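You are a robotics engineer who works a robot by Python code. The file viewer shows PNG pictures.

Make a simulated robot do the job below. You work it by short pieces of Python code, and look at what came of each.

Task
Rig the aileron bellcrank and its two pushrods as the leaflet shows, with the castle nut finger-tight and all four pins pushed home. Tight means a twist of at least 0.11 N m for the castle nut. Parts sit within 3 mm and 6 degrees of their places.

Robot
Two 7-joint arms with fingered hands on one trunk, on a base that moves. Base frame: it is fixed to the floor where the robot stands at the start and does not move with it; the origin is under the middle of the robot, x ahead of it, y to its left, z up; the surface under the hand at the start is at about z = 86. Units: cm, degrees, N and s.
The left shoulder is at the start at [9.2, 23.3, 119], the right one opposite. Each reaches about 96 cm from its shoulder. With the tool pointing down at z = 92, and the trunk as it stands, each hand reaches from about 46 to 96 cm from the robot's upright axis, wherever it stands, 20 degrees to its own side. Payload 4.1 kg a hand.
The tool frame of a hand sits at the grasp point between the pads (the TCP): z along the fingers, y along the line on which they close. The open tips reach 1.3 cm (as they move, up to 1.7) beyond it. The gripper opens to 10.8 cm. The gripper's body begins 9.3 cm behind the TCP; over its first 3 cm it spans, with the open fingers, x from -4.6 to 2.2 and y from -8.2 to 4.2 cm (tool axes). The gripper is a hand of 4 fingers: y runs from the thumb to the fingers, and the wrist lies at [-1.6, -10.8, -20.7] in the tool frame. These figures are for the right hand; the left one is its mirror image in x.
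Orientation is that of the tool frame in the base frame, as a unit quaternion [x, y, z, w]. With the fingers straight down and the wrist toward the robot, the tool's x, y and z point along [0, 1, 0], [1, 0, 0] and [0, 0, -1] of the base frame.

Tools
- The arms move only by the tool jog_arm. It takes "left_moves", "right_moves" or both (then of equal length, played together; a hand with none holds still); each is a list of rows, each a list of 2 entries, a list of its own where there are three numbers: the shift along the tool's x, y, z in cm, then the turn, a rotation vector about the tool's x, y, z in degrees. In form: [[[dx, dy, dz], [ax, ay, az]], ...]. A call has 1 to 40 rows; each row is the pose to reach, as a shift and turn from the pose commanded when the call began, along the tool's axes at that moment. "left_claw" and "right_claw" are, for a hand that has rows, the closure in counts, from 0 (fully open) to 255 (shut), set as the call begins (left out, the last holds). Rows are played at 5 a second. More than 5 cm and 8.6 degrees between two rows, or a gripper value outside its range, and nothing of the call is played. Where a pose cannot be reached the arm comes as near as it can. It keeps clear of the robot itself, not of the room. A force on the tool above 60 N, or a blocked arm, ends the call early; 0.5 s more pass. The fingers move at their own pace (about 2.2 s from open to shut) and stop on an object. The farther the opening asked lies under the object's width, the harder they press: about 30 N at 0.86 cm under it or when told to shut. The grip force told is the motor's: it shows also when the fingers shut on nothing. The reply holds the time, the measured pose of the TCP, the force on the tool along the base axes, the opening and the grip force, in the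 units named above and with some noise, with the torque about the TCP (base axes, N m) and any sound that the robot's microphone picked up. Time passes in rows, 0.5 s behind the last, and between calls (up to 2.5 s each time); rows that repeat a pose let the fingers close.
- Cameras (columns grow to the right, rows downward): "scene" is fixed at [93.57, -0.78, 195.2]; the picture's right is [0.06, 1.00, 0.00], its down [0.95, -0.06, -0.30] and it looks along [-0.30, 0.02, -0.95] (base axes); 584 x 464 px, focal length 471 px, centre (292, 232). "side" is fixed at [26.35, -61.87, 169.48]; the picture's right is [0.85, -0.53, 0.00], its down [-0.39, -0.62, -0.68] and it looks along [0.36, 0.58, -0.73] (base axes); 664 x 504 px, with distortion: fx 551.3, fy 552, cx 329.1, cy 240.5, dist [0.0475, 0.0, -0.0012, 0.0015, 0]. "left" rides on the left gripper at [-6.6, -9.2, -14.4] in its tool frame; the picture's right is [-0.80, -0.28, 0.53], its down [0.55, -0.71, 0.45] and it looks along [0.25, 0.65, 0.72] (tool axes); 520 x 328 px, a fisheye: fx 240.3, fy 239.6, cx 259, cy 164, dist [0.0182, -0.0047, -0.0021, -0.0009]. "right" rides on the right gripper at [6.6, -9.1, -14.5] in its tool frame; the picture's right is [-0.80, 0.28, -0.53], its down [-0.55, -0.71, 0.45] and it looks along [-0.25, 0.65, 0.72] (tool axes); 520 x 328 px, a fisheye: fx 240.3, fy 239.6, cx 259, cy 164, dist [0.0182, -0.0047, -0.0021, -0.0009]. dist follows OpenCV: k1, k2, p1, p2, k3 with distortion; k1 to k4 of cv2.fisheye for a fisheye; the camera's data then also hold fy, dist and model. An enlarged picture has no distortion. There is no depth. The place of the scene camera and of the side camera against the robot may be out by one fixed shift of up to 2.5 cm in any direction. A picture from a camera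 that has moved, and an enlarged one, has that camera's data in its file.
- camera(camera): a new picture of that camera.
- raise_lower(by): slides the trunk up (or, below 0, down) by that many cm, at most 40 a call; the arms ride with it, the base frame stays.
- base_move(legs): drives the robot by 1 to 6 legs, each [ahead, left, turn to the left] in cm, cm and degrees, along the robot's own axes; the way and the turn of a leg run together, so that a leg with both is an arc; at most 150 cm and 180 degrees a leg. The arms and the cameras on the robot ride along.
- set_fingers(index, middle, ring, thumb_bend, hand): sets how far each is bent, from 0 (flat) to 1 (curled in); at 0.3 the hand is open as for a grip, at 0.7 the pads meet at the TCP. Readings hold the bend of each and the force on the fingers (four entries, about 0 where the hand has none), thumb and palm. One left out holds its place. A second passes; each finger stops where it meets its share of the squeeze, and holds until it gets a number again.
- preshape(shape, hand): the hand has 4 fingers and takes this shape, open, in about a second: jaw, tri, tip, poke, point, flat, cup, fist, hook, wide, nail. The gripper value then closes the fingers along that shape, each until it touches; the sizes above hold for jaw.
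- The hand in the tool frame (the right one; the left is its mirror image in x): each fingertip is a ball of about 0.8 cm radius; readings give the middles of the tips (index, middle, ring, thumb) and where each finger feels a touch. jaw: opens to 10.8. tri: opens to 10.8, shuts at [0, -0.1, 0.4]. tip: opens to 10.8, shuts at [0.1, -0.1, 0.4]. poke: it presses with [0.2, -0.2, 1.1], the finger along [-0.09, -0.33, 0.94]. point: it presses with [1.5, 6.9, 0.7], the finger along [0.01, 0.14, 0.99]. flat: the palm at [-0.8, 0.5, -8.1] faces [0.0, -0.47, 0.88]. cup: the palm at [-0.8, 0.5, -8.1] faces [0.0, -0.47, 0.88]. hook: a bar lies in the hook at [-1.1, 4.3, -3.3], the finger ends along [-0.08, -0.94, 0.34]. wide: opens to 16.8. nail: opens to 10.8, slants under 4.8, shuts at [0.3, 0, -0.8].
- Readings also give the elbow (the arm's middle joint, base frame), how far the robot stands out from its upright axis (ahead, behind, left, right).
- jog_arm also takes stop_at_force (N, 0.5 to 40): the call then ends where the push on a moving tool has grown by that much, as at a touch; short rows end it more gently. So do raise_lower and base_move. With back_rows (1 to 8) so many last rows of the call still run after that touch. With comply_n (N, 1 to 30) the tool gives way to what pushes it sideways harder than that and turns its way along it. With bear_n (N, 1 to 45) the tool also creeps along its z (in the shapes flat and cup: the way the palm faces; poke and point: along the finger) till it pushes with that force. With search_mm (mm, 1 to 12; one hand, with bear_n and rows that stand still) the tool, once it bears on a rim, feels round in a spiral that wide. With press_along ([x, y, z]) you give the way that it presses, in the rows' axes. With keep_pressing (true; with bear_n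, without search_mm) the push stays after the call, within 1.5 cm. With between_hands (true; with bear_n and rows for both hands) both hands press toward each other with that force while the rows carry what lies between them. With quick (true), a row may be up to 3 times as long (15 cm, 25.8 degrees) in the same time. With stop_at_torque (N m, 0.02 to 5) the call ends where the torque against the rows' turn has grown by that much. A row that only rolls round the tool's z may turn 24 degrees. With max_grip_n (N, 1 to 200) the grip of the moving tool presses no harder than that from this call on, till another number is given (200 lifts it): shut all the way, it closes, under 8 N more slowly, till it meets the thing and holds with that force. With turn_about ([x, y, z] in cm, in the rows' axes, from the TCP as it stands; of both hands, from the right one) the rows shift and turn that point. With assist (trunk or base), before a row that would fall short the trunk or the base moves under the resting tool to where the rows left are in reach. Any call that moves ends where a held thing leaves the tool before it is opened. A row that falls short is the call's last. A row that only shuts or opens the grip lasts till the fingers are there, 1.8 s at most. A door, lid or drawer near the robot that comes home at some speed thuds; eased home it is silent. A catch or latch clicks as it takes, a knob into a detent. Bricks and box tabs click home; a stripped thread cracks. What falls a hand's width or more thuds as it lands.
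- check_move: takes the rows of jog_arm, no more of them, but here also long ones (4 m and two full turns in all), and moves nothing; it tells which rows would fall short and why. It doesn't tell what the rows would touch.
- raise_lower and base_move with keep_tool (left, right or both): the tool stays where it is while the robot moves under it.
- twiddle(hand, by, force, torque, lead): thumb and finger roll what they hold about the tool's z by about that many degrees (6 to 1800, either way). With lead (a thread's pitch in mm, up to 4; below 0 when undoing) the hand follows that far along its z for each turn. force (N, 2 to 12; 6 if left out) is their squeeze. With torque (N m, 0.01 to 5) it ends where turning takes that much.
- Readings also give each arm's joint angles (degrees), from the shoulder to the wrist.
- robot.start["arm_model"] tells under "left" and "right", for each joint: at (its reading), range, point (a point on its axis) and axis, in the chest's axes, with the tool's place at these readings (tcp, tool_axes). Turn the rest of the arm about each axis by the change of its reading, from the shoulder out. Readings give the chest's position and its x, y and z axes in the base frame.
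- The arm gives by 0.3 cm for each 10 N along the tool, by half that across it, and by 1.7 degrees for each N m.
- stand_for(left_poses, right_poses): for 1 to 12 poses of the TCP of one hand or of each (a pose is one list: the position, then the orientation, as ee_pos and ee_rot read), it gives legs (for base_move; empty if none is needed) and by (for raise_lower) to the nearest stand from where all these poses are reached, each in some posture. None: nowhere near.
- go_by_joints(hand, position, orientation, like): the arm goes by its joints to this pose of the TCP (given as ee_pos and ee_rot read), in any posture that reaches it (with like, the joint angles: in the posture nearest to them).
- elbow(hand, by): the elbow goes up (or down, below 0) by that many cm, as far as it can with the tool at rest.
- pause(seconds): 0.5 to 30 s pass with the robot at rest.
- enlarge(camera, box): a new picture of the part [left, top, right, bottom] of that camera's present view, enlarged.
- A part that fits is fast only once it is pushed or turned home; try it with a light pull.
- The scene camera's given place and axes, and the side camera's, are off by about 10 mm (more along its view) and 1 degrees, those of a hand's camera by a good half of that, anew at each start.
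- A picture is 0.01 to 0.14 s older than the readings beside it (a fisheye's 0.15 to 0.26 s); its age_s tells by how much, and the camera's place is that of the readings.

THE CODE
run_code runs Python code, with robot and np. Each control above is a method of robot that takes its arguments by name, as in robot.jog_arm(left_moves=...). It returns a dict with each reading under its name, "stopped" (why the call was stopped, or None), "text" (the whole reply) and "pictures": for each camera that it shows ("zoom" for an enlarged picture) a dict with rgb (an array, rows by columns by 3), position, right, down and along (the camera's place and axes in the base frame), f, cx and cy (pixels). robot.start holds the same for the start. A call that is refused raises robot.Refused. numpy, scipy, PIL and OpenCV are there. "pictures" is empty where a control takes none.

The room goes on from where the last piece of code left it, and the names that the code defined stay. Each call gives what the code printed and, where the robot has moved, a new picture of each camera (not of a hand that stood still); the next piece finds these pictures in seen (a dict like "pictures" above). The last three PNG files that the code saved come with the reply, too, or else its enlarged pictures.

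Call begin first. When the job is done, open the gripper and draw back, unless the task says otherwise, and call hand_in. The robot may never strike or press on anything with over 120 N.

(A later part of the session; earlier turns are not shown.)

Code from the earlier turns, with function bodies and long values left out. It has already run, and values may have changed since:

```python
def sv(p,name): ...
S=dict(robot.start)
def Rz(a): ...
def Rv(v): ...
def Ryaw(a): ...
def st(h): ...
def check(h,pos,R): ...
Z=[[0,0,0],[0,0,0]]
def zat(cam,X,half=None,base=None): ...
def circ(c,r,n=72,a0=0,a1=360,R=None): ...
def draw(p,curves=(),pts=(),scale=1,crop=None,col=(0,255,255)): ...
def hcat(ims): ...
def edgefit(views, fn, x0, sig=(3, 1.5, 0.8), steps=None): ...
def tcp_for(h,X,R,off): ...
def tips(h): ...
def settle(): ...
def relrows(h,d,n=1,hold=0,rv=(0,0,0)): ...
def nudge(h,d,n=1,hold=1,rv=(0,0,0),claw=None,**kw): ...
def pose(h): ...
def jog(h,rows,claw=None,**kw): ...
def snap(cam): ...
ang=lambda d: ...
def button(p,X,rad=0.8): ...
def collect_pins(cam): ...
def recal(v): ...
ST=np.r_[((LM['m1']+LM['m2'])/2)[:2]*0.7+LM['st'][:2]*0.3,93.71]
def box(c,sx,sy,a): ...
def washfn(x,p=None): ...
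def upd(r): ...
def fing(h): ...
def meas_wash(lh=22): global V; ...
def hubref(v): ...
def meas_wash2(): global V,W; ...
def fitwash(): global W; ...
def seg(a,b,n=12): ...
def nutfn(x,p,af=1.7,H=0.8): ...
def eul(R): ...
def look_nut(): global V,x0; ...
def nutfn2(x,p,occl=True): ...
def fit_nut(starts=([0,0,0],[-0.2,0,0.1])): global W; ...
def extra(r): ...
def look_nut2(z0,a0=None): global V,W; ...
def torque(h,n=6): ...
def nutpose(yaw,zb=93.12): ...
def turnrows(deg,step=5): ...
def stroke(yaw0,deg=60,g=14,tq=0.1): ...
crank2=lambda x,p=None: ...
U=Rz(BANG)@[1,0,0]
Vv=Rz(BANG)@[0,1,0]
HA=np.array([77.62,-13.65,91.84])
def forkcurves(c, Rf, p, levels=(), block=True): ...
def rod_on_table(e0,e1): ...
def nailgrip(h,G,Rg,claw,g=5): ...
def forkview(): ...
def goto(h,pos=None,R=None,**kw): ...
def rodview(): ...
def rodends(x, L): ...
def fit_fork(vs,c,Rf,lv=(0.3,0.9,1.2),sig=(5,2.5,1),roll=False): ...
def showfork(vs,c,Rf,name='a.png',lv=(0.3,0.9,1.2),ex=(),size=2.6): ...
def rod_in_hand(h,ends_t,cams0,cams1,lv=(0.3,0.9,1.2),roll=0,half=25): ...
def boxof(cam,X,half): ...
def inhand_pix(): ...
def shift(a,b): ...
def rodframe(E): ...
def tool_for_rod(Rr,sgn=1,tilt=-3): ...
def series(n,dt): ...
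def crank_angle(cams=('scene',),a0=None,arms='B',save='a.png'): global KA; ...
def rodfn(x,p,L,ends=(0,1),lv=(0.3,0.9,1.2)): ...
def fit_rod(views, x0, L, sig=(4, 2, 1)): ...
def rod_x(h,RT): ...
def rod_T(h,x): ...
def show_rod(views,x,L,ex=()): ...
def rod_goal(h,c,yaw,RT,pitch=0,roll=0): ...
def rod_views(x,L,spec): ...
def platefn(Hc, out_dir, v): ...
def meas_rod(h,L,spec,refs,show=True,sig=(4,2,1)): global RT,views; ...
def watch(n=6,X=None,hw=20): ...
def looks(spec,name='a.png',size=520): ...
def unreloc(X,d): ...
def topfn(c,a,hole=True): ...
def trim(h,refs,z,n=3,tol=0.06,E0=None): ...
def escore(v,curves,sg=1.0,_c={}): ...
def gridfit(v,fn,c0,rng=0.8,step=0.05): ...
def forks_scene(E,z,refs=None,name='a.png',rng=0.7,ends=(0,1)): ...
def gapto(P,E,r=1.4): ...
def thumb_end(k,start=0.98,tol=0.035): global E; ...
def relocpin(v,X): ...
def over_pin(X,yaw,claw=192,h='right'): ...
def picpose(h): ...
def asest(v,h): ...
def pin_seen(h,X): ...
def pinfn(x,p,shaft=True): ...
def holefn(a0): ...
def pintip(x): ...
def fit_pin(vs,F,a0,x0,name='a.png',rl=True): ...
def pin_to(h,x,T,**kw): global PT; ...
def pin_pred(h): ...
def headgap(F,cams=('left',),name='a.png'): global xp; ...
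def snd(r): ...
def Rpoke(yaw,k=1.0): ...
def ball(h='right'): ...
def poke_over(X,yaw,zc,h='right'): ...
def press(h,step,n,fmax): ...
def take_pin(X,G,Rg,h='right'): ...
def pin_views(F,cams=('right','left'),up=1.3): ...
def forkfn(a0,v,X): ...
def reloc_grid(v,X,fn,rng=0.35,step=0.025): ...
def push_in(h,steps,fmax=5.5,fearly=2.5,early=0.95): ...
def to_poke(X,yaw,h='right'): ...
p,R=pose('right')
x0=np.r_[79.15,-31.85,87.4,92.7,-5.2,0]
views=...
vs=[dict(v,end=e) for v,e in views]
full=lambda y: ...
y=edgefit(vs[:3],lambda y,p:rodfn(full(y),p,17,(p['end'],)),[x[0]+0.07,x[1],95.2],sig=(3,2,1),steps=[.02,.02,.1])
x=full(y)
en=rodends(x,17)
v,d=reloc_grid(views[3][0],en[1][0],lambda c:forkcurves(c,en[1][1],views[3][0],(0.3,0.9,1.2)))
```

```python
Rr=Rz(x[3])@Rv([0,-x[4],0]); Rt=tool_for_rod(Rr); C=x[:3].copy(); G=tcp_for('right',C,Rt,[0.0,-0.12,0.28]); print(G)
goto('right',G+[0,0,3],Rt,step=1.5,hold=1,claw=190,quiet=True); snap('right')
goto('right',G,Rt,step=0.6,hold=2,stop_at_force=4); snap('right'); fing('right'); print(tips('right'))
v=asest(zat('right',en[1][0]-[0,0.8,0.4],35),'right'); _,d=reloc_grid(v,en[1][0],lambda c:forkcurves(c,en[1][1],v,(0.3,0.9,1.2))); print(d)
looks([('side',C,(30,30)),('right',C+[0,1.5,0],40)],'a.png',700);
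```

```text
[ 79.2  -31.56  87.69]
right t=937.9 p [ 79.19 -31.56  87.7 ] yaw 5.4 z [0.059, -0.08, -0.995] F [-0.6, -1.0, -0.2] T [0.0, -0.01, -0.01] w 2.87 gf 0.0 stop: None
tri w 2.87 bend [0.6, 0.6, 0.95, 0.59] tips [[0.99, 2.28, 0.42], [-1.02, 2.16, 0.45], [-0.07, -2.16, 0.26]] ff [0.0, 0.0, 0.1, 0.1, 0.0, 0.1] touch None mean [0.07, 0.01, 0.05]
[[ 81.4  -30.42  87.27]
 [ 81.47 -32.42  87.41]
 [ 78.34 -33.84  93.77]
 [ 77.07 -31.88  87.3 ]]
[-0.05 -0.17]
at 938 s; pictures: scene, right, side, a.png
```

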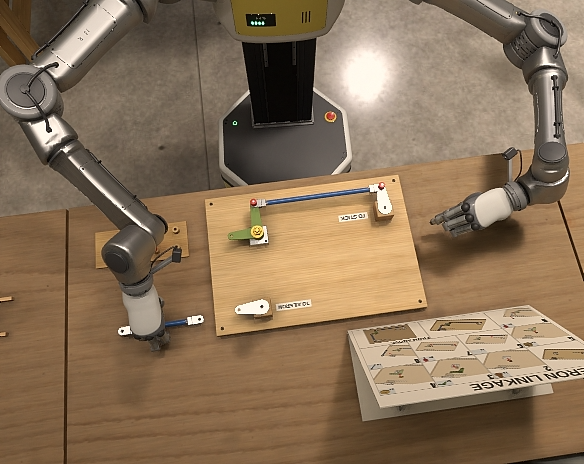

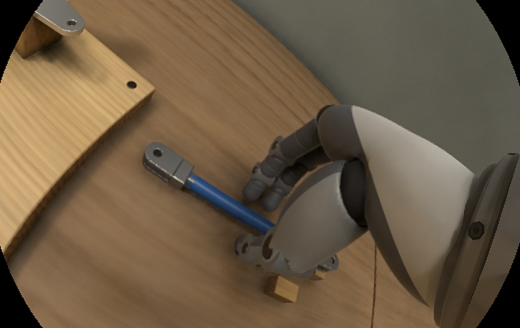

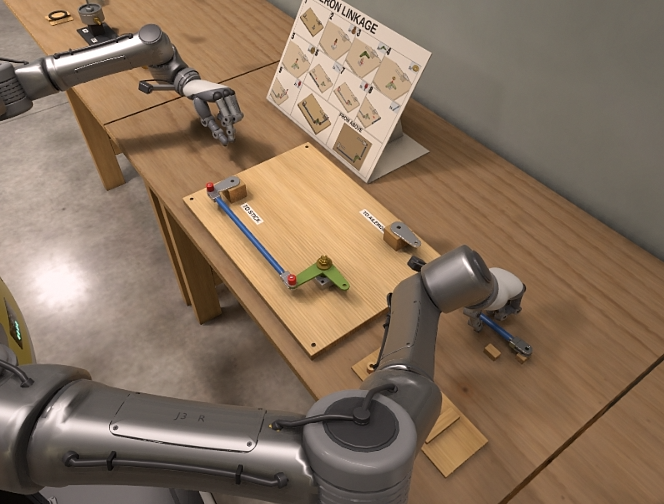

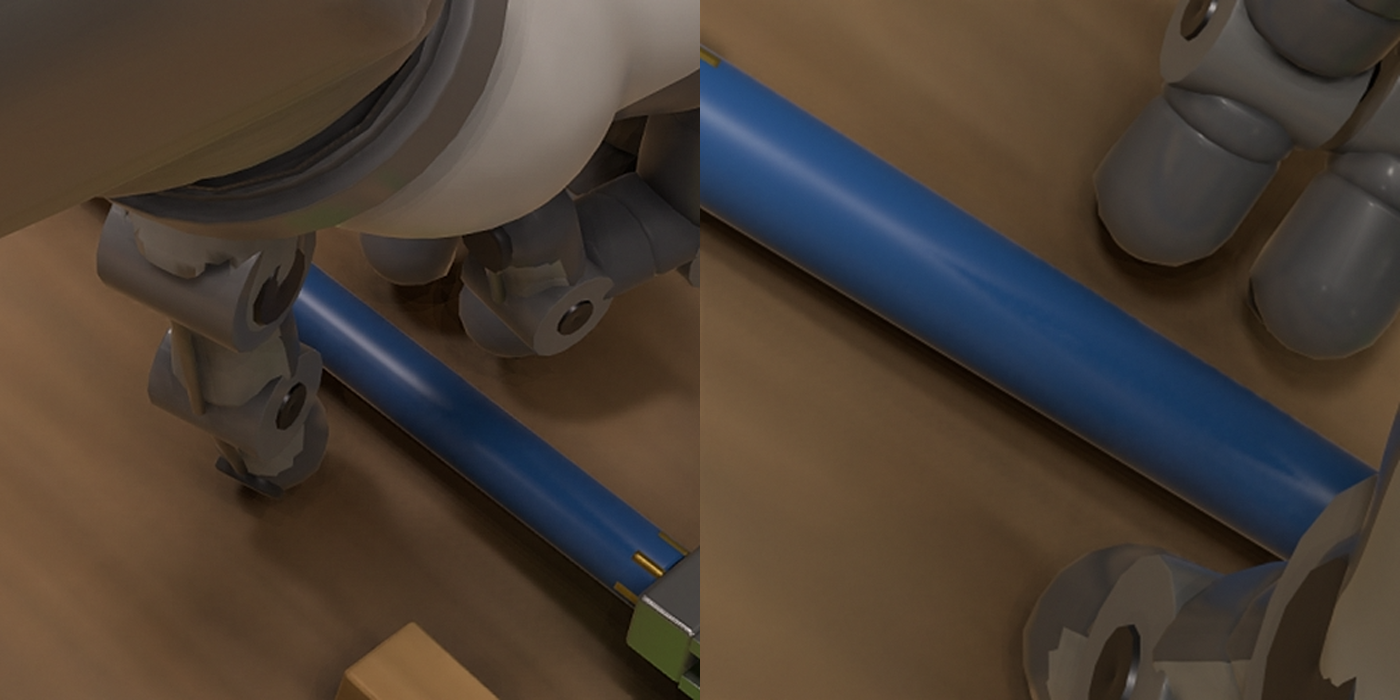

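```python
nudge('right',[0.1,0,0],1,0)
jog('right',[Z]*10,255,max_grip_n=12); st('right'); fing('right')
nudge('right',[0,0,1.5],3,3); fing('right')
for i in range(3): settle(); fing('right')
p,R=pose('right'); looks([('side',p,(55,55)),('right',p+R[:,0]*2,75)],'a.png',700);
```

```text
right t=938.4 p [ 79.31 -31.59  87.65] yaw 5.5 z [0.058, -0.08, -0.995] F [0.8, 1.0, -0.4] T [0.0, -0.03, -0.01] w 2.87 gf 0.1 stop: None
right t=941.7 p [ 79.31 -31.59  87.65] yaw 5.5 z [0.058, -0.08, -0.995] F [0.4, 0.2, 0.1] T [0.0, 0.02, -0.01] w 0.41 gf 12.4 stop: None
tri w 0.41 bend [0.68, 0.69, 1.0, 0.66] tips [[0.95, 0.8, 0.49], [-0.93, 0.93, 0.34], [0.03, -1.38, 0.31]] ff [7.1, 5.6, 0.1, 0.0, 12.9, 0.0] touch [[1.06, 0.3, 0.48], [-0.88, 0.35, 0.26], None, [0.01, -0.83, 0.29]] mean [-0.03, 0.14, -0.01]
right t=943.1 p [ 79.31 -31.61  89.16] yaw 5.5 z [0.058, -0.08, -0.995] F [0.7, 0.1, -0.6] T [0.02, 0.02, 0.0] w 0.33 gf 11.8 stop: None
tri w 0.33 bend [0.68, 0.69, 1.0, 0.67] tips [[0.95, 0.8, 0.49], [-0.93, 0.93, 0.34], [-0.05, -1.39, 0.33]] ff [7.0, 5.5, 0.0, 0.1, 12.7, 0.0] touch [[1.06, 0.34, 0.44], [-0.89, 0.53, 0.34], None, [-0.04, -0.83, 0.36]] mean [-0.07, -0.1, -0.63]
tri w 0.33 bend [0.68, 0.69, 1.0, 0.67] tips [[0.95, 0.8, 0.49], [-0.93, 0.93, 0.34], [-0.05, -1.39, 0.33]] ff [7.1, 5.5, 0.0, 0.0, 12.5, 0.1] touch [[0.96, 0.3, 0.42], [-0.88, 0.4, 0.31], None, [0.02, -0.8, 0.31]] mean [-0.13, 0.16, -0.6]
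tri w 0.33 bend [0.68, 0.69, 1.0, 0.67] tips [[0.95, 0.8, 0.49], [-0.93, 0.93, 0.34], [-0.05, -1.39, 0.33]] ff [7.0, 5.6, 0.0, 0.0, 12.5, 0.1] touch [[1.02, 0.29, 0.35], [-0.9, 0.46, 0.23], None, [0.03, -0.73, 0.33]] mean [-0.24, -0.46, -0.85]
tri w 0.33 bend [0.68, 0.69, 1.0, 0.67] tips [[0.95, 0.8, 0.49], [-0.93, 0.93, 0.34], [-0.05, -1.39, 0.33]] ff [6.9, 5.5, 0.0, 0.0, 12.5, 0.0] touch [[1.02, 0.3, 0.44], [-0.89, 0.43, 0.23], None, [0.01, -0.87, 0.23]] mean [0.04, 0.12, -0.87]
at 945 s; pictures: scene, right, side, a.png
```

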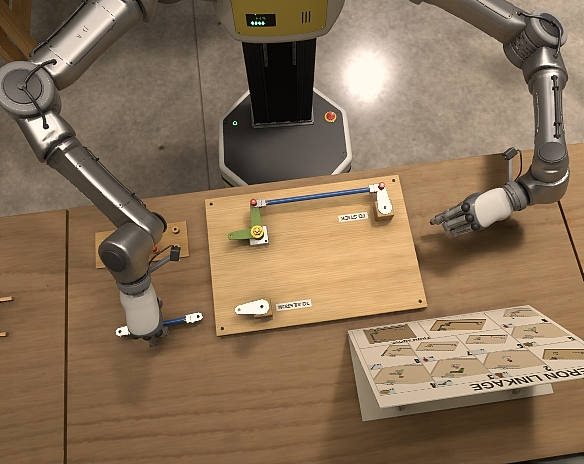

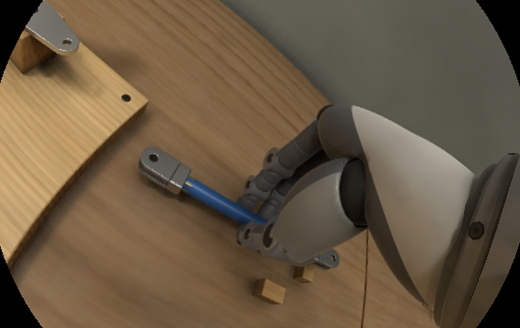

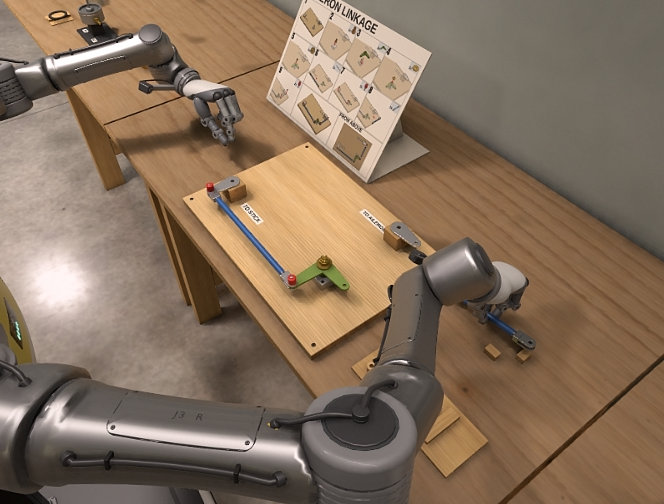

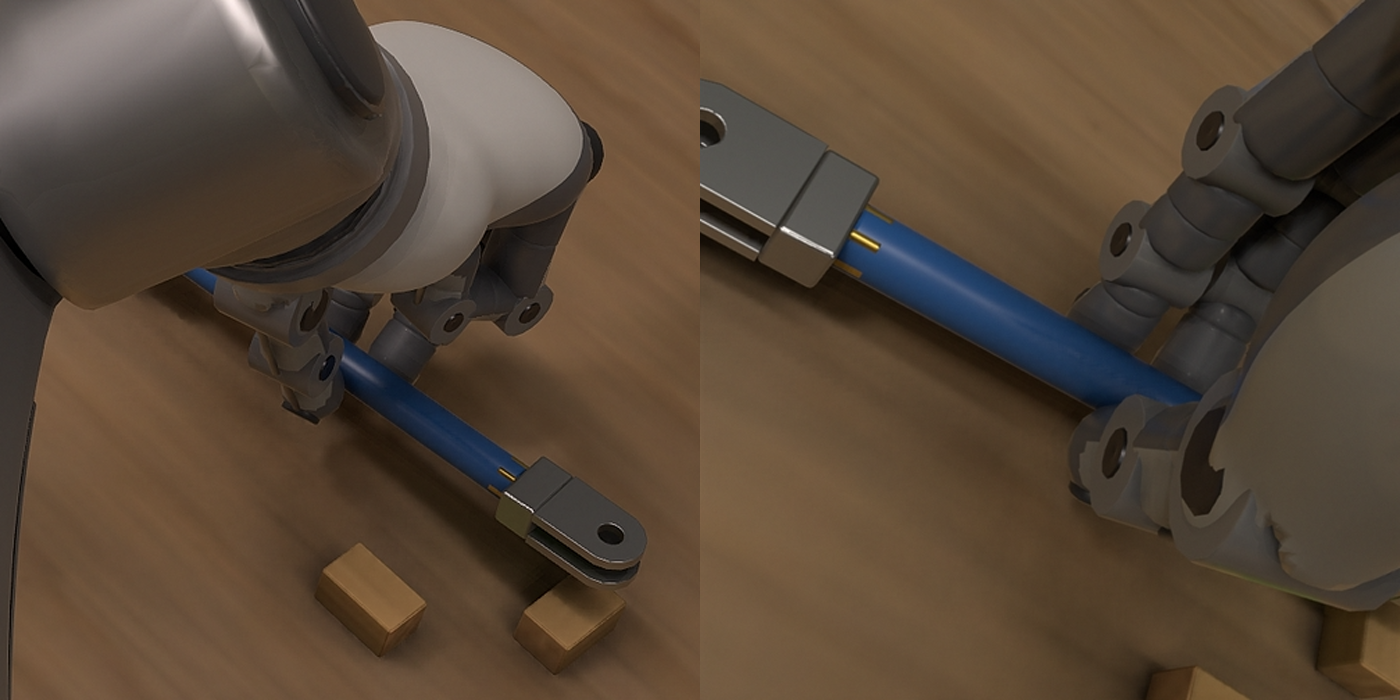

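```python
p,R=pose('right'); RT=rod_T('right',np.r_[p+R@[0,-0.2,0.28],98.5,-4.85,0]); print(RT)
BH=ST+Rz(3.62)@np.array([0,-6,0]); BH[2]=91.85; SCF=(BH+HA)/2; SCF[2]=91.65; print(BH,HA,np.linalg.norm(HA-BH),ang(HA-BH))
gp,gR=rod_goal('right',SCF-3*Vv,183.5,RT); print(check('right',gp,gR)[:300])
pl,Rl=pose('left'); Rl2=Rz(20)@Rl; camo=np.array([-6.6,-9.2,-14.4])
pl2=np.array([56,16,104.5])-Rl2@camo; print(pl2,'wrist',pl2+Rl2@[1.6,-10.8,-20.7],'now wrist',pl+Rl@[1.6,-10.8,-20.7])
import itertools
box=np.array([pl2+Rl2@np.array(c) for c in itertools.product([-2.5,5.1],[-7,6.9],[-14,1.1])]); print(box.min(0),box.max(0))
print(check('left',pl2,Rl2)[:300])
```

```text
(array([-0.  , -0.2 ,  0.28]), array([[ 1.  , -0.06, -0.  ],
       [-0.06, -1.  ,  0.04],
       [-0.  , -0.04, -1.  ]]))
[ 60.69 -14.67  91.85] [ 77.62 -13.65  91.84] 16.962874562544485 3.4310434951142406
every row is in reach
right fingertips at the last pose, as now bent (base frame): [[68.4, -16.1, 91.5], [70.3, -16.0, 91.6], [72.1, -17.7, 99.1], [69.4, -18.3, 91.5]]
[70.13  7.14 96.92] wrist [ 59.14  25.93 105.51] now wrist [ 57.09  53.4  102.63]
[60.43  1.83 90.34] [ 78.64  22.3  112.16]
every row is in reach
left fingertips at the last pose, as now bent (base frame): [[70.9, 6.3, 97.2], [69.3, 11.1, 100.1], [70.1, 13.0, 100.0], [69.4, 7.5, 95.9]]
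at 945 s; pictures: scene, side
```

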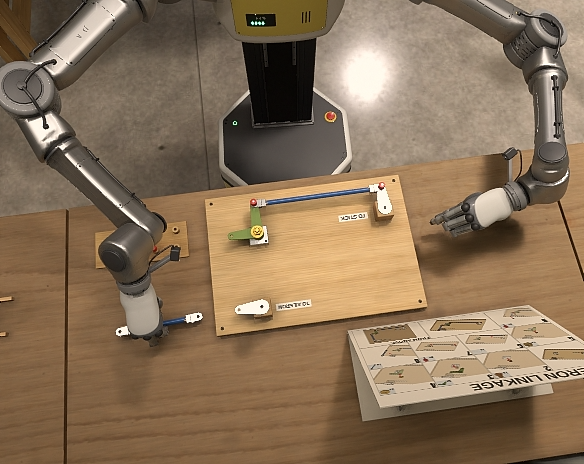

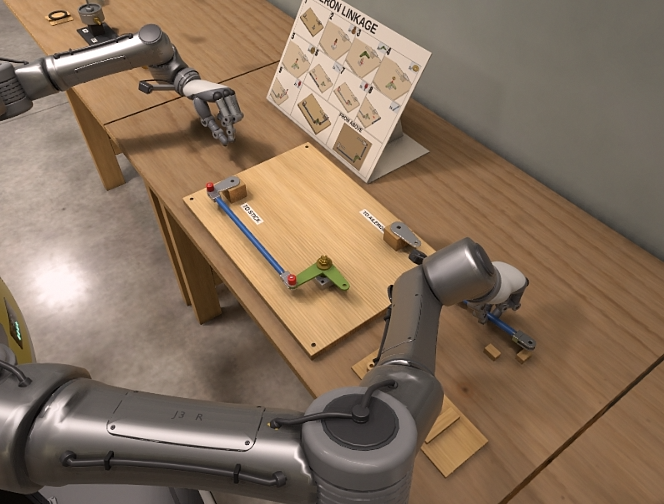

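```python
goto('left',pl+[0,-2,7],Rl,step=3,hold=0,quiet=True)
goto('left',[67,9,101],Rl2,step=3.5,hold=0,quiet=True)
goto('left',[68.3,7,97],Rl2,step=2,hold=1); print(S['left_joint angles'],S['left_elbow'])
goto('right',*rod_goal('right',[76,-30,96],100,RT),step=2.5,hold=0,quiet=True)
goto('right',*rod_goal('right',[72,-27,96],183.5,RT),step=2,astep=6,hold=1); fing('right'); print(S['right_joint angles'],S['right_elbow'])
```

```text
left t=950.2 p [68.27  7.   97.04] yaw -32.4 z [0.226, -0.63, -0.743] F [-0.3, -0.1, -1.0] T [-0.03, 0.02, 0.03] w 0.53 gf 0.2 stop: None
[43.8, 52.5, -48.7, 112.6, 47.1, -21.7, 41.0] [32.52, 49.76, 101.23]
right t=955.9 p [ 71.96 -26.72  96.4 ] yaw 90.2 z [-0.002, 0.048, -0.999] F [-0.1, 1.0, -1.0] T [0.05, -0.01, 0.0] w 0.36 gf 12.4 stop: None
tri w 0.36 bend [0.68, 0.69, 1.0, 0.67] tips [[0.95, 0.8, 0.49], [-0.93, 0.93, 0.34], [0.03, -1.42, 0.29]] ff [7.0, 5.9, 0.1, 0.0, 12.9, 0.1] touch [[0.98, 0.38, 0.42], [-0.9, 0.48, 0.31], None, [0.05, -0.71, 0.3]] mean None
[77.5, 57.3, -66.6, 69.3, 126.9, -75.0, -66.5] [39.77, -46.44, 119.18]
at 956 s; pictures: scene, right, left, side
```

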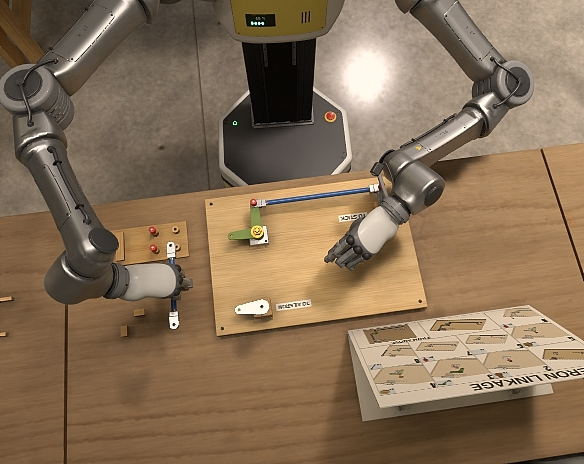

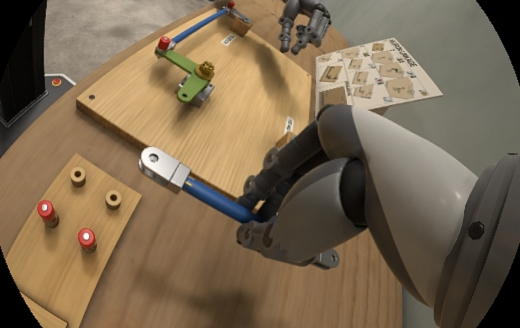

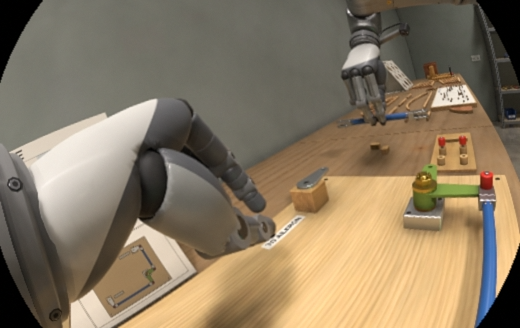

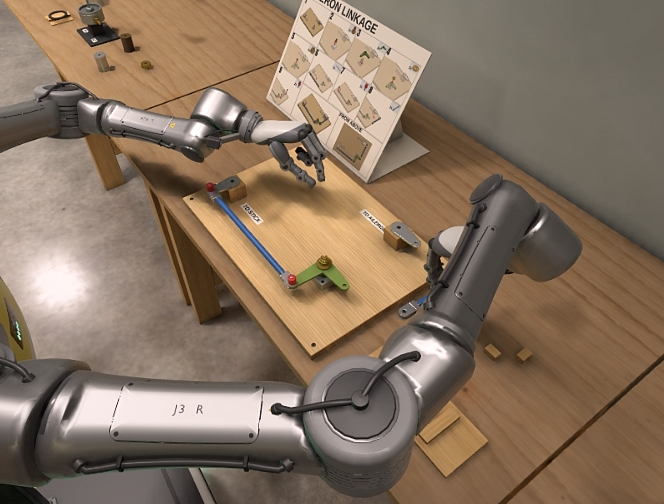

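```python
snap('scene'); ims=[]; hs=[]
for X in (BH,HA):
    v=zat('scene',X); c=gridfit(v,lambda c:[circ(c,0.335,40),circ(c,0.88,24,273.5-85,273.5+85)],X.copy(),rng=0.2); hs.append(c); ims.append(draw(v,[circ(c,0.335,40),circ(c,0.88,24,273.5-85,273.5+85)],crop=(c,65),scale=4))
BHs,HAs=hs; print(BHs,HAs,np.linalg.norm(HAs-BHs)); sv(hcat(ims),'c.png')
goto('right',*rod_goal('right',SCF-6*Vv+[0,0,1],183.5,RT),step=2,hold=0,quiet=True)
goto('right',*rod_goal('right',SCF-3*Vv,183.5,RT),step=1,hold=3); fing('right')
REFS2=[(HA,273.5),(BH,273.5)]
SPEC2=[('scene',0,None),('left',0,18),('scene',1,None),('right',1,36),('side',1,None)]
x=meas_rod('right',17,SPEC2,REFS2,sig=(6,4,2,1))
```

```text
[ 60.68 -14.65  91.85] [ 77.63 -13.63  91.84] 16.975133995688402
right t=959.2 p [ 69.36 -16.95  91.93] yaw 90.2 z [0.002, 0.045, -0.999] F [-0.3, 0.3, -1.8] T [-0.01, 0.0, -0.02] w 0.36 gf 12.2 stop: None
tri w 0.36 bend [0.68, 0.69, 1.0, 0.67] tips [[0.95, 0.8, 0.49], [-0.93, 0.93, 0.34], [0.03, -1.42, 0.29]] ff [7.0, 5.9, 0.1, 0.1, 13.0, 0.0] touch [[0.98, 0.37, 0.38], [-0.87, 0.39, 0.3], None, [0.0, -0.81, 0.29]] mean [0.06, 0.05, -0.89]
  reloc scene 0 [0.03 0.01]
  reloc left 0 [ 0.01 -0.01]
  reloc scene 1 [0.01 0.  ]
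  reloc right 1 [ 0.07 -0.1 ]
  reloc side 1 [-0.01 -0.02]
pred [  69.43  -17.12   91.57 -176.57   -0.11    0.05] 
meas [  69.4   -17.23   91.71 -177.75   -0.13    2.49]
 end 0 dU 0.070 dV -3.227 dz 0.085
 end 1 dU 0.037 dV -2.877 dz 0.035
at 959 s; pictures: scene, right, side, c.png, a.png, b.png
```

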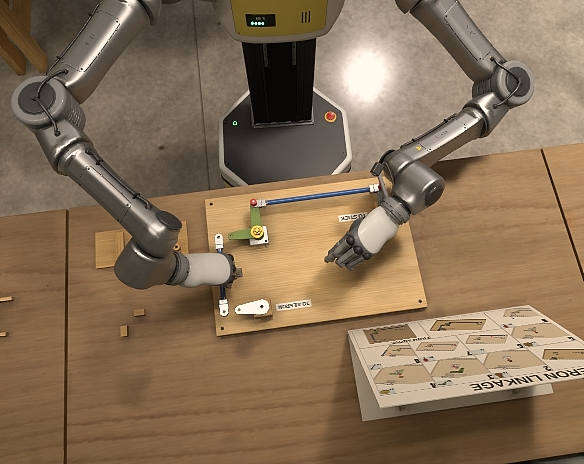

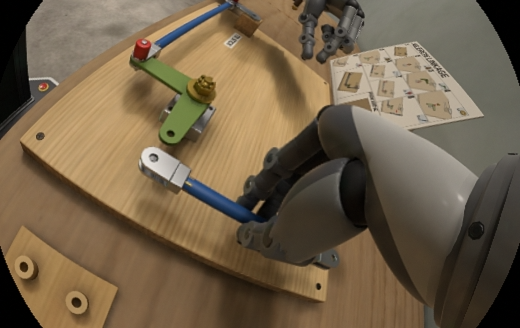

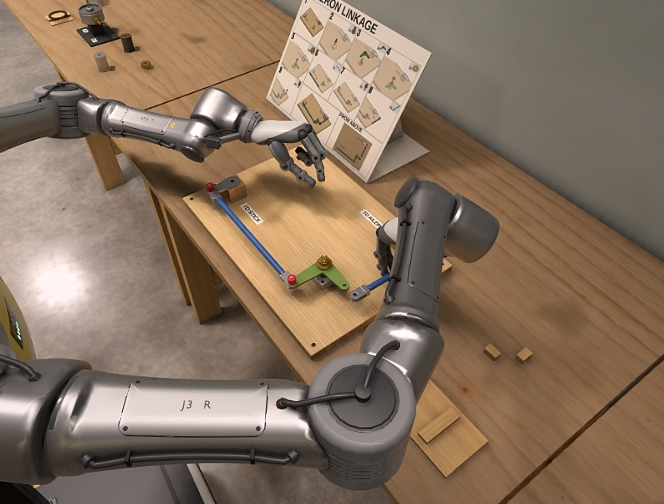

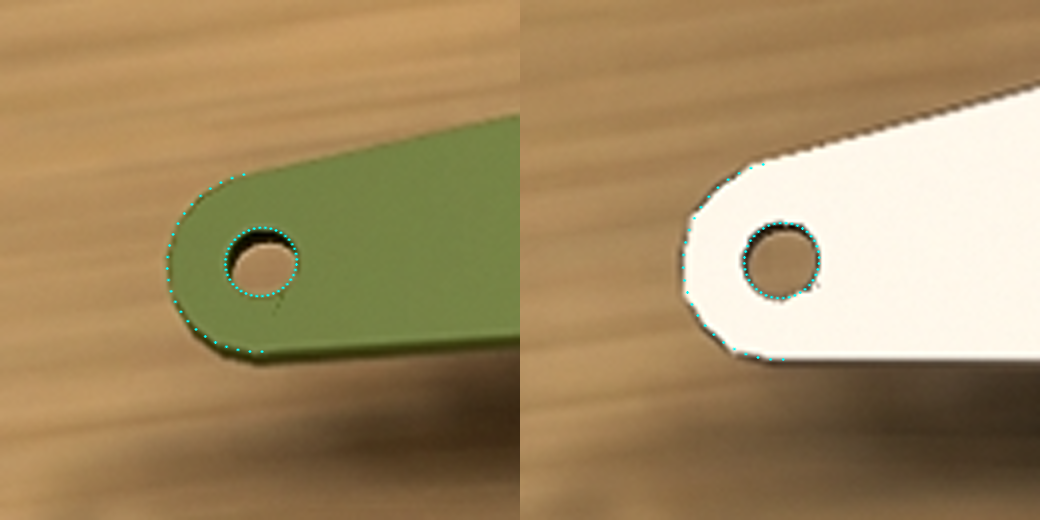

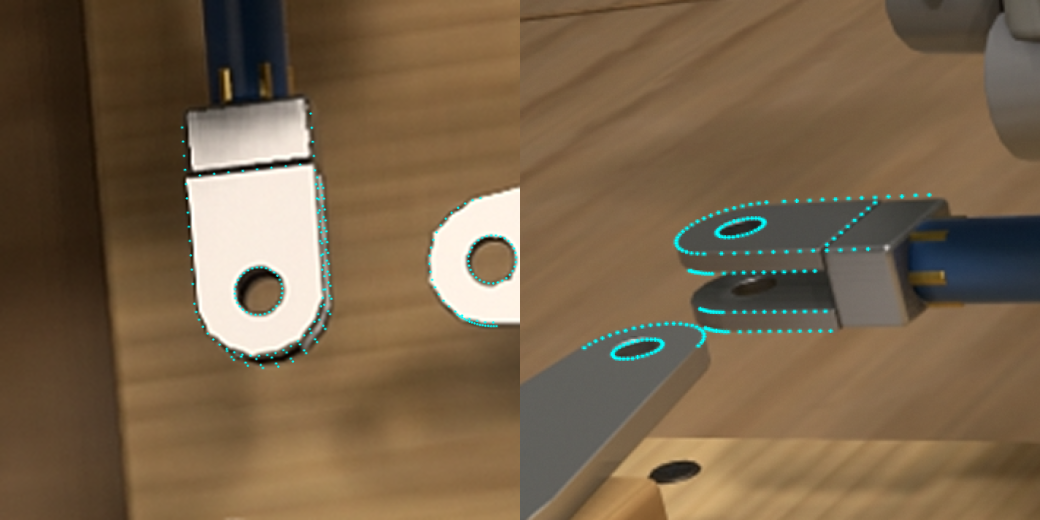

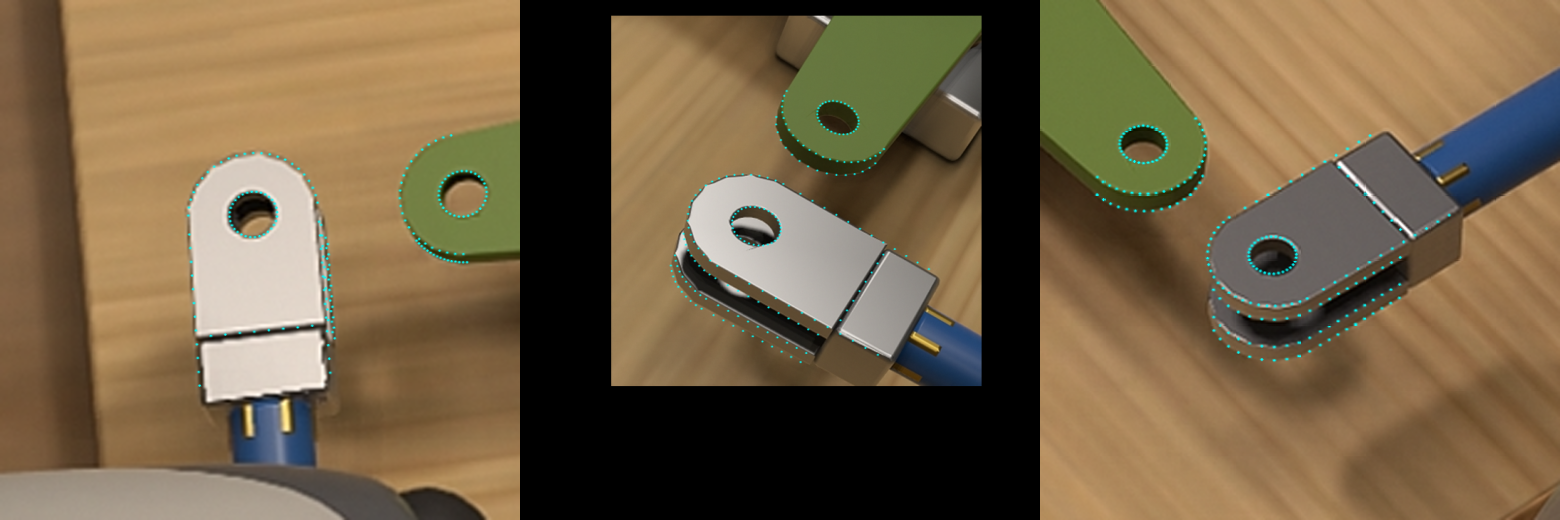

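```python
goto('right',*rod_goal('right',SCF-2.1*Vv,183.43,RT,roll=0.3),step=0.3,astep=1,hold=3); fing('right')
x=meas_rod('right',17,SPEC2,REFS2)
```

```text
right t=961.1 p [ 69.3  -15.99  91.83] yaw 91.4 z [-0.004, 0.081, -0.997] F [0.6, -0.5, 0.0] T [0.02, 0.01, 0.0] w 0.36 gf 12.2 stop: None
tri w 0.36 bend [0.68, 0.69, 1.0, 0.67] tips [[0.95, 0.8, 0.49], [-0.93, 0.93, 0.34], [-0.04, -1.31, 0.32]] ff [7.3, 6.0, 0.0, 0.0, 13.2, 0.0] touch [[0.98, 0.31, 0.36], [-0.9, 0.37, 0.26], None, [0.01, -0.82, 0.29]] mean [0.12, 0.04, -0.65]
  reloc scene 0 [0.03 0.01]
  reloc left 0 [ 0.03 -0.02]
  reloc scene 1 [0.01 0.01]
  reloc right 1 [-0.08 -0.04]
  reloc side 1 [-0.02 -0.03]
pred [  69.24  -16.27   91.63 -176.5     0.14    0.44] 
meas [  69.21  -16.22   91.66 -176.43    0.41   -0.1 ]
 end 0 dU -0.050 dV -2.047 dz -0.045
 end 1 dU -0.087 dV -2.088 dz 0.067
at 961 s; pictures: scene, right, side, a.png, b.png
```

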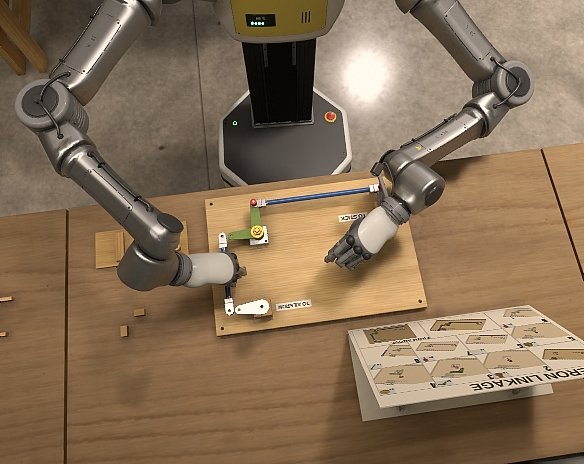

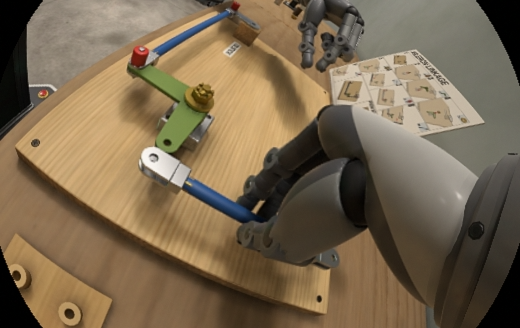

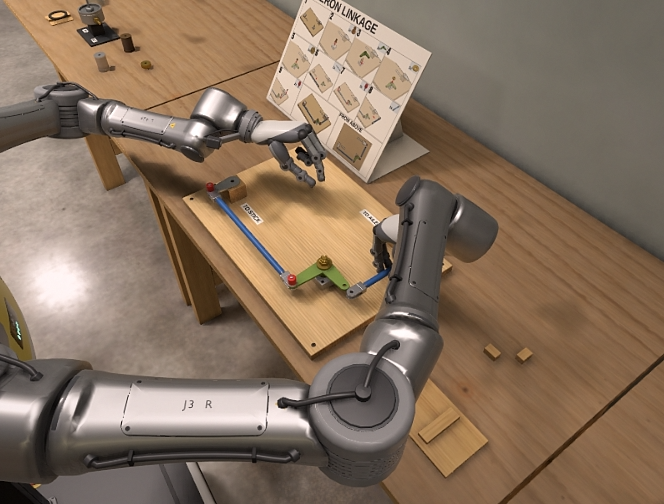

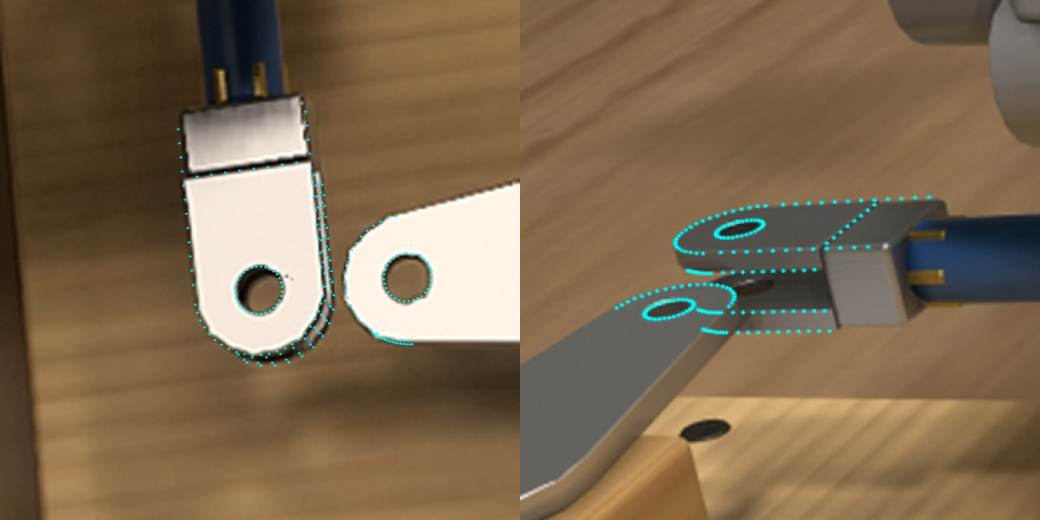

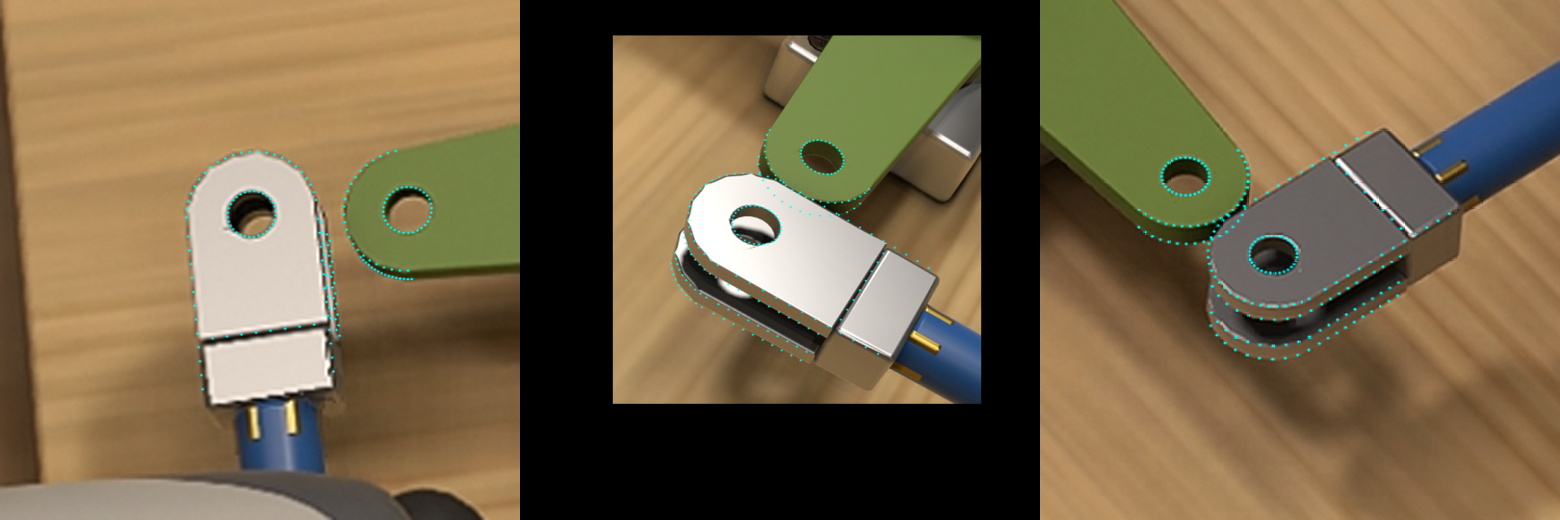

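```python
goto('right',*rod_goal('right',SCF-2.05*Vv,183.45,RT,pitch=0.08),step=0.3,astep=1,hold=1)
nudge('right',0.7*Vv,5,2); fing('right')
ES=forks_scene([HAs-1.35*Vv,BHs-1.35*Vv],92.25,[HAs,BHs],rng=0.5)
looks([('left',HA-0.7*Vv,16),('right',BH-0.7*Vv,30),('side',BH-0.7*Vv,(16,16))],'b.png');
```

```text
right t=962.0 p [ 69.33 -15.97  91.8 ] yaw 91.4 z [0.0, 0.078, -0.997] F [-0.1, -0.4, -0.9] T [-0.02, -0.02, 0.02] w 0.36 gf 12.1 stop: None
right t=963.9 p [ 69.26 -15.29  91.83] yaw 91.4 z [0.0, 0.078, -0.997] F [-0.2, -0.2, -1.2] T [0.0, 0.01, -0.01] w 0.36 gf 11.9 stop: None
tri w 0.36 bend [0.68, 0.69, 1.0, 0.67] tips [[0.95, 0.8, 0.49], [-0.93, 0.93, 0.34], [-0.04, -1.31, 0.32]] ff [7.3, 6.0, 0.0, 0.0, 13.3, 0.0] touch [[0.96, 0.32, 0.41], [-0.85, 0.47, 0.37], None, [0.03, -0.77, 0.27]] mean [0.09, -0.07, -0.84]
 end 0 [ 77.7  -15.    92.25] dU -0.013 dV -1.378
 end 1 [ 60.72 -16.09  92.25] dU -0.052 dV -1.449
 len 17.014 dir -176.32
at 964 s; pictures: scene, right, side, a.png, b.png
```

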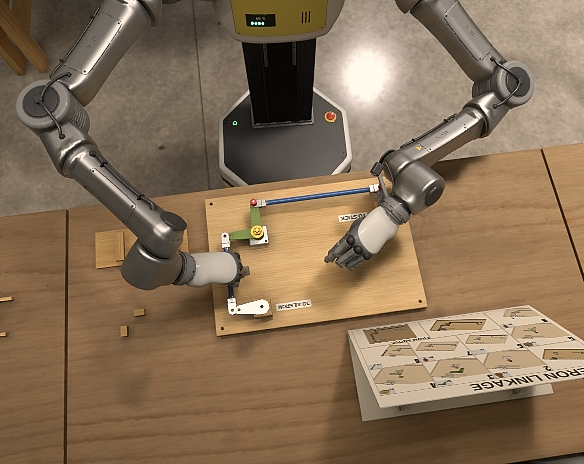

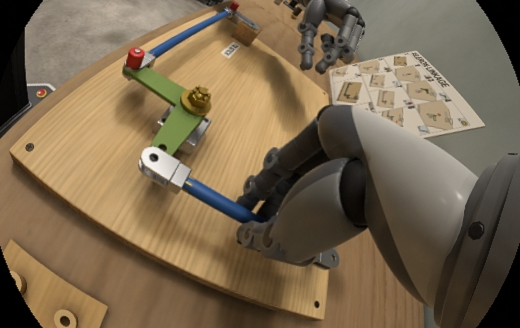

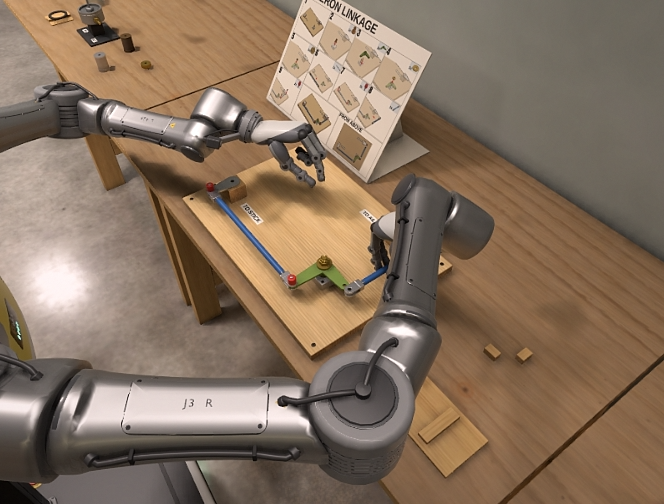

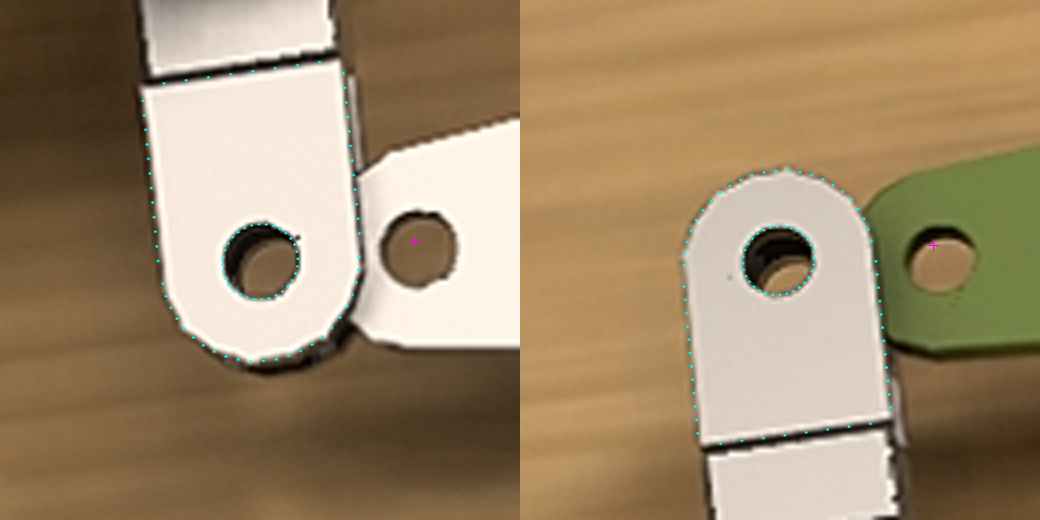

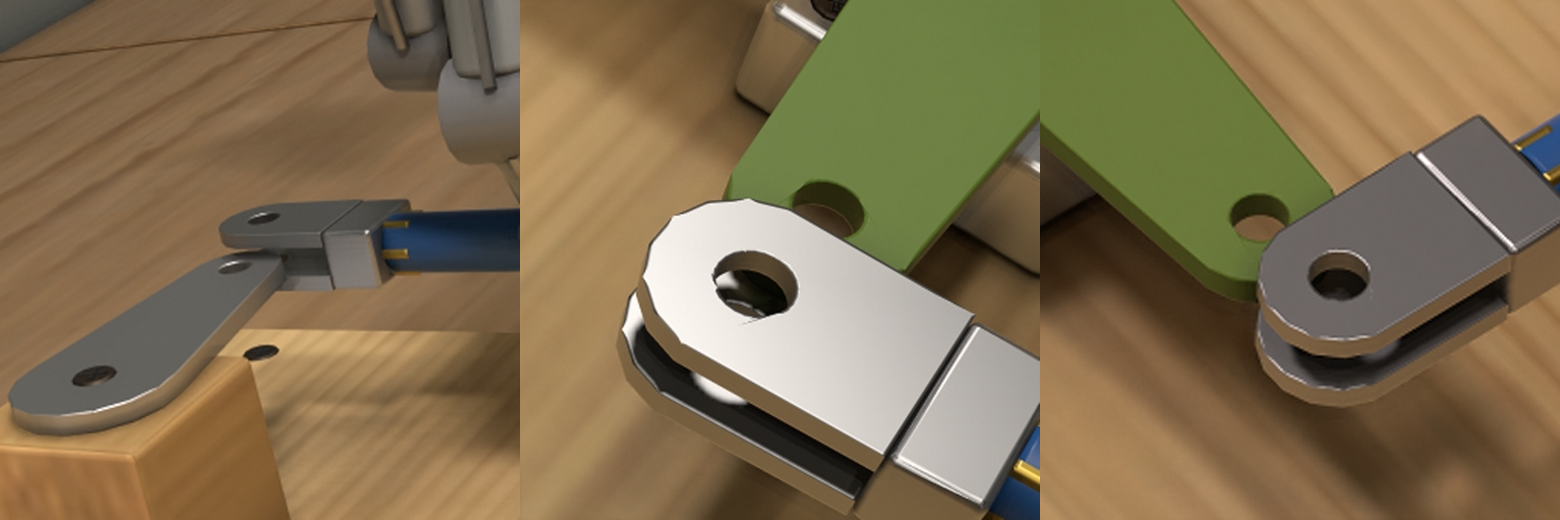

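```python
nudge('right',1.41*Vv+0.03*U,7,1,rv=(0,0,-0.2))
nudge('right',[0,0,-0.1],1,2); fing('right')
ES=forks_scene([HAs,BHs],92.16,[HAs,BHs],rng=0.3)
```

```text
right t=966.0 p [ 69.2  -13.9   91.83] yaw 91.3 z [0.0, 0.077, -0.997] F [0.3, -0.2, -0.6] T [0.06, 0.01, -0.01] w 0.36 gf 12.0 stop: None
right t=967.1 p [ 69.22 -13.9   91.75] yaw 91.3 z [0.0, 0.077, -0.997] F [-0.1, 0.1, -1.1] T [0.02, -0.01, 0.0] w 0.36 gf 11.8 stop: None
tri w 0.36 bend [0.68, 0.69, 1.0, 0.67] tips [[0.95, 0.8, 0.49], [-0.93, 0.93, 0.34], [-0.04, -1.31, 0.32]] ff [7.1, 5.9, 0.1, 0.0, 13.3, 0.0] touch [[0.99, 0.39, 0.42], [-0.91, 0.46, 0.2], None, [0.0, -0.77, 0.31]] mean [0.14, -0.1, -0.79]
 end 0 [ 77.67 -13.57  92.16] dU 0.046 dV 0.050
 end 1 [ 60.7  -14.66  92.16] dU 0.020 dV -0.016
 len 17.001 dir -176.34
at 967 s; pictures: scene, right, side, a.png
```

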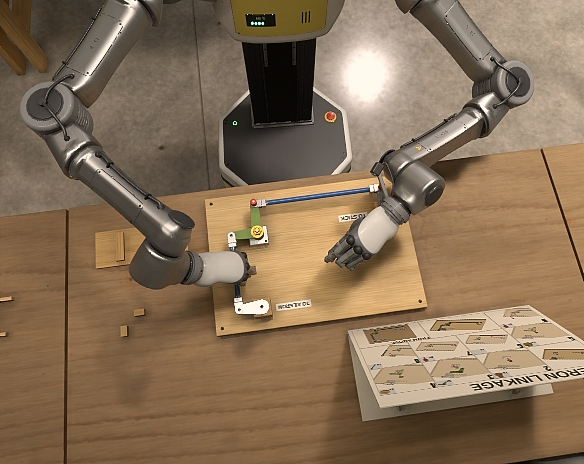

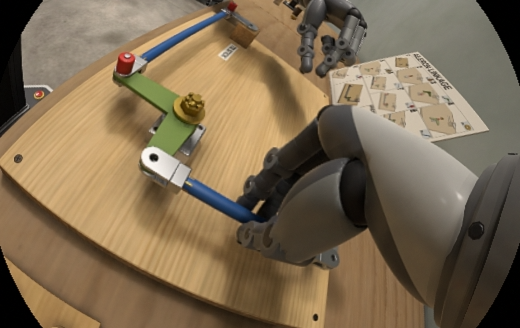

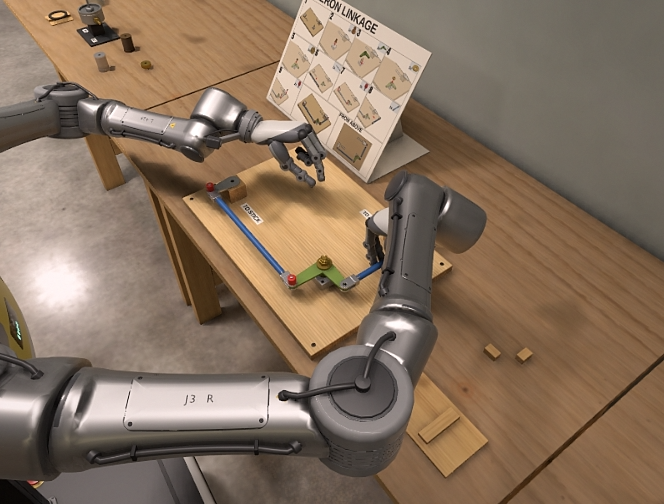

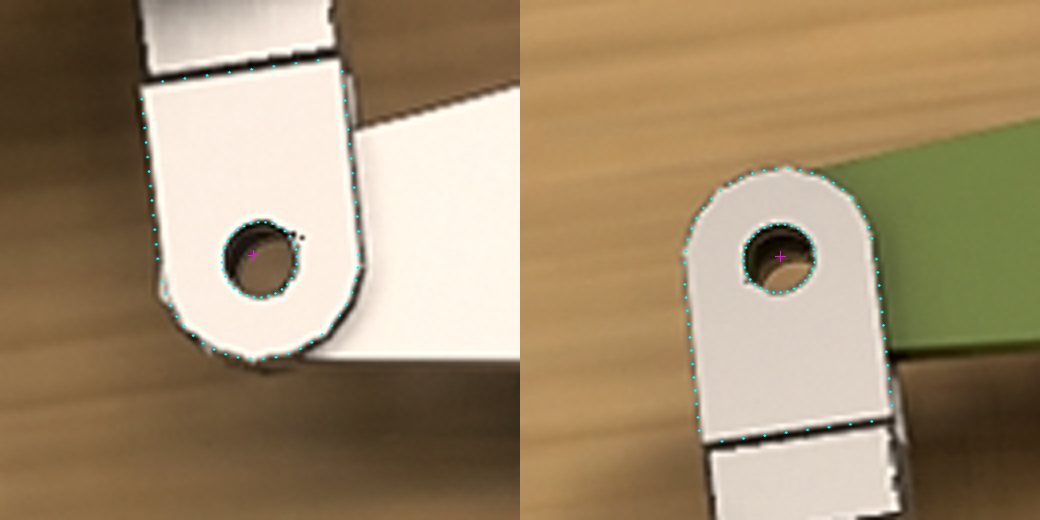

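```python
r=upd(robot.set_fingers(hand='right',thumb_bend=0.57)); print(snd(r)); settle(); fing('right')
ES=forks_scene([HAs,BHs],92.15,[HAs,BHs],rng=0.5)
```

```text
[]
fingers w 2.28 bend [0.68, 0.68, 1.0, 0.55] tips [[0.95, 0.8, 0.49], [-0.91, 0.89, 0.54], [-0.18, -2.68, 0.29]] ff [0.0, 0.1, 0.0, 0.0, 0.0, 0.1] touch None mean [-0.01, -0.48, 0.12]
 end 0 [ 77.71 -13.61  92.15] dU 0.087 dV 0.016
 end 1 [ 60.79 -15.13  92.15] dU 0.073 dV -0.487
 len 16.996 dir -174.86
at 969 s; pictures: scene, right, side, a.png
```

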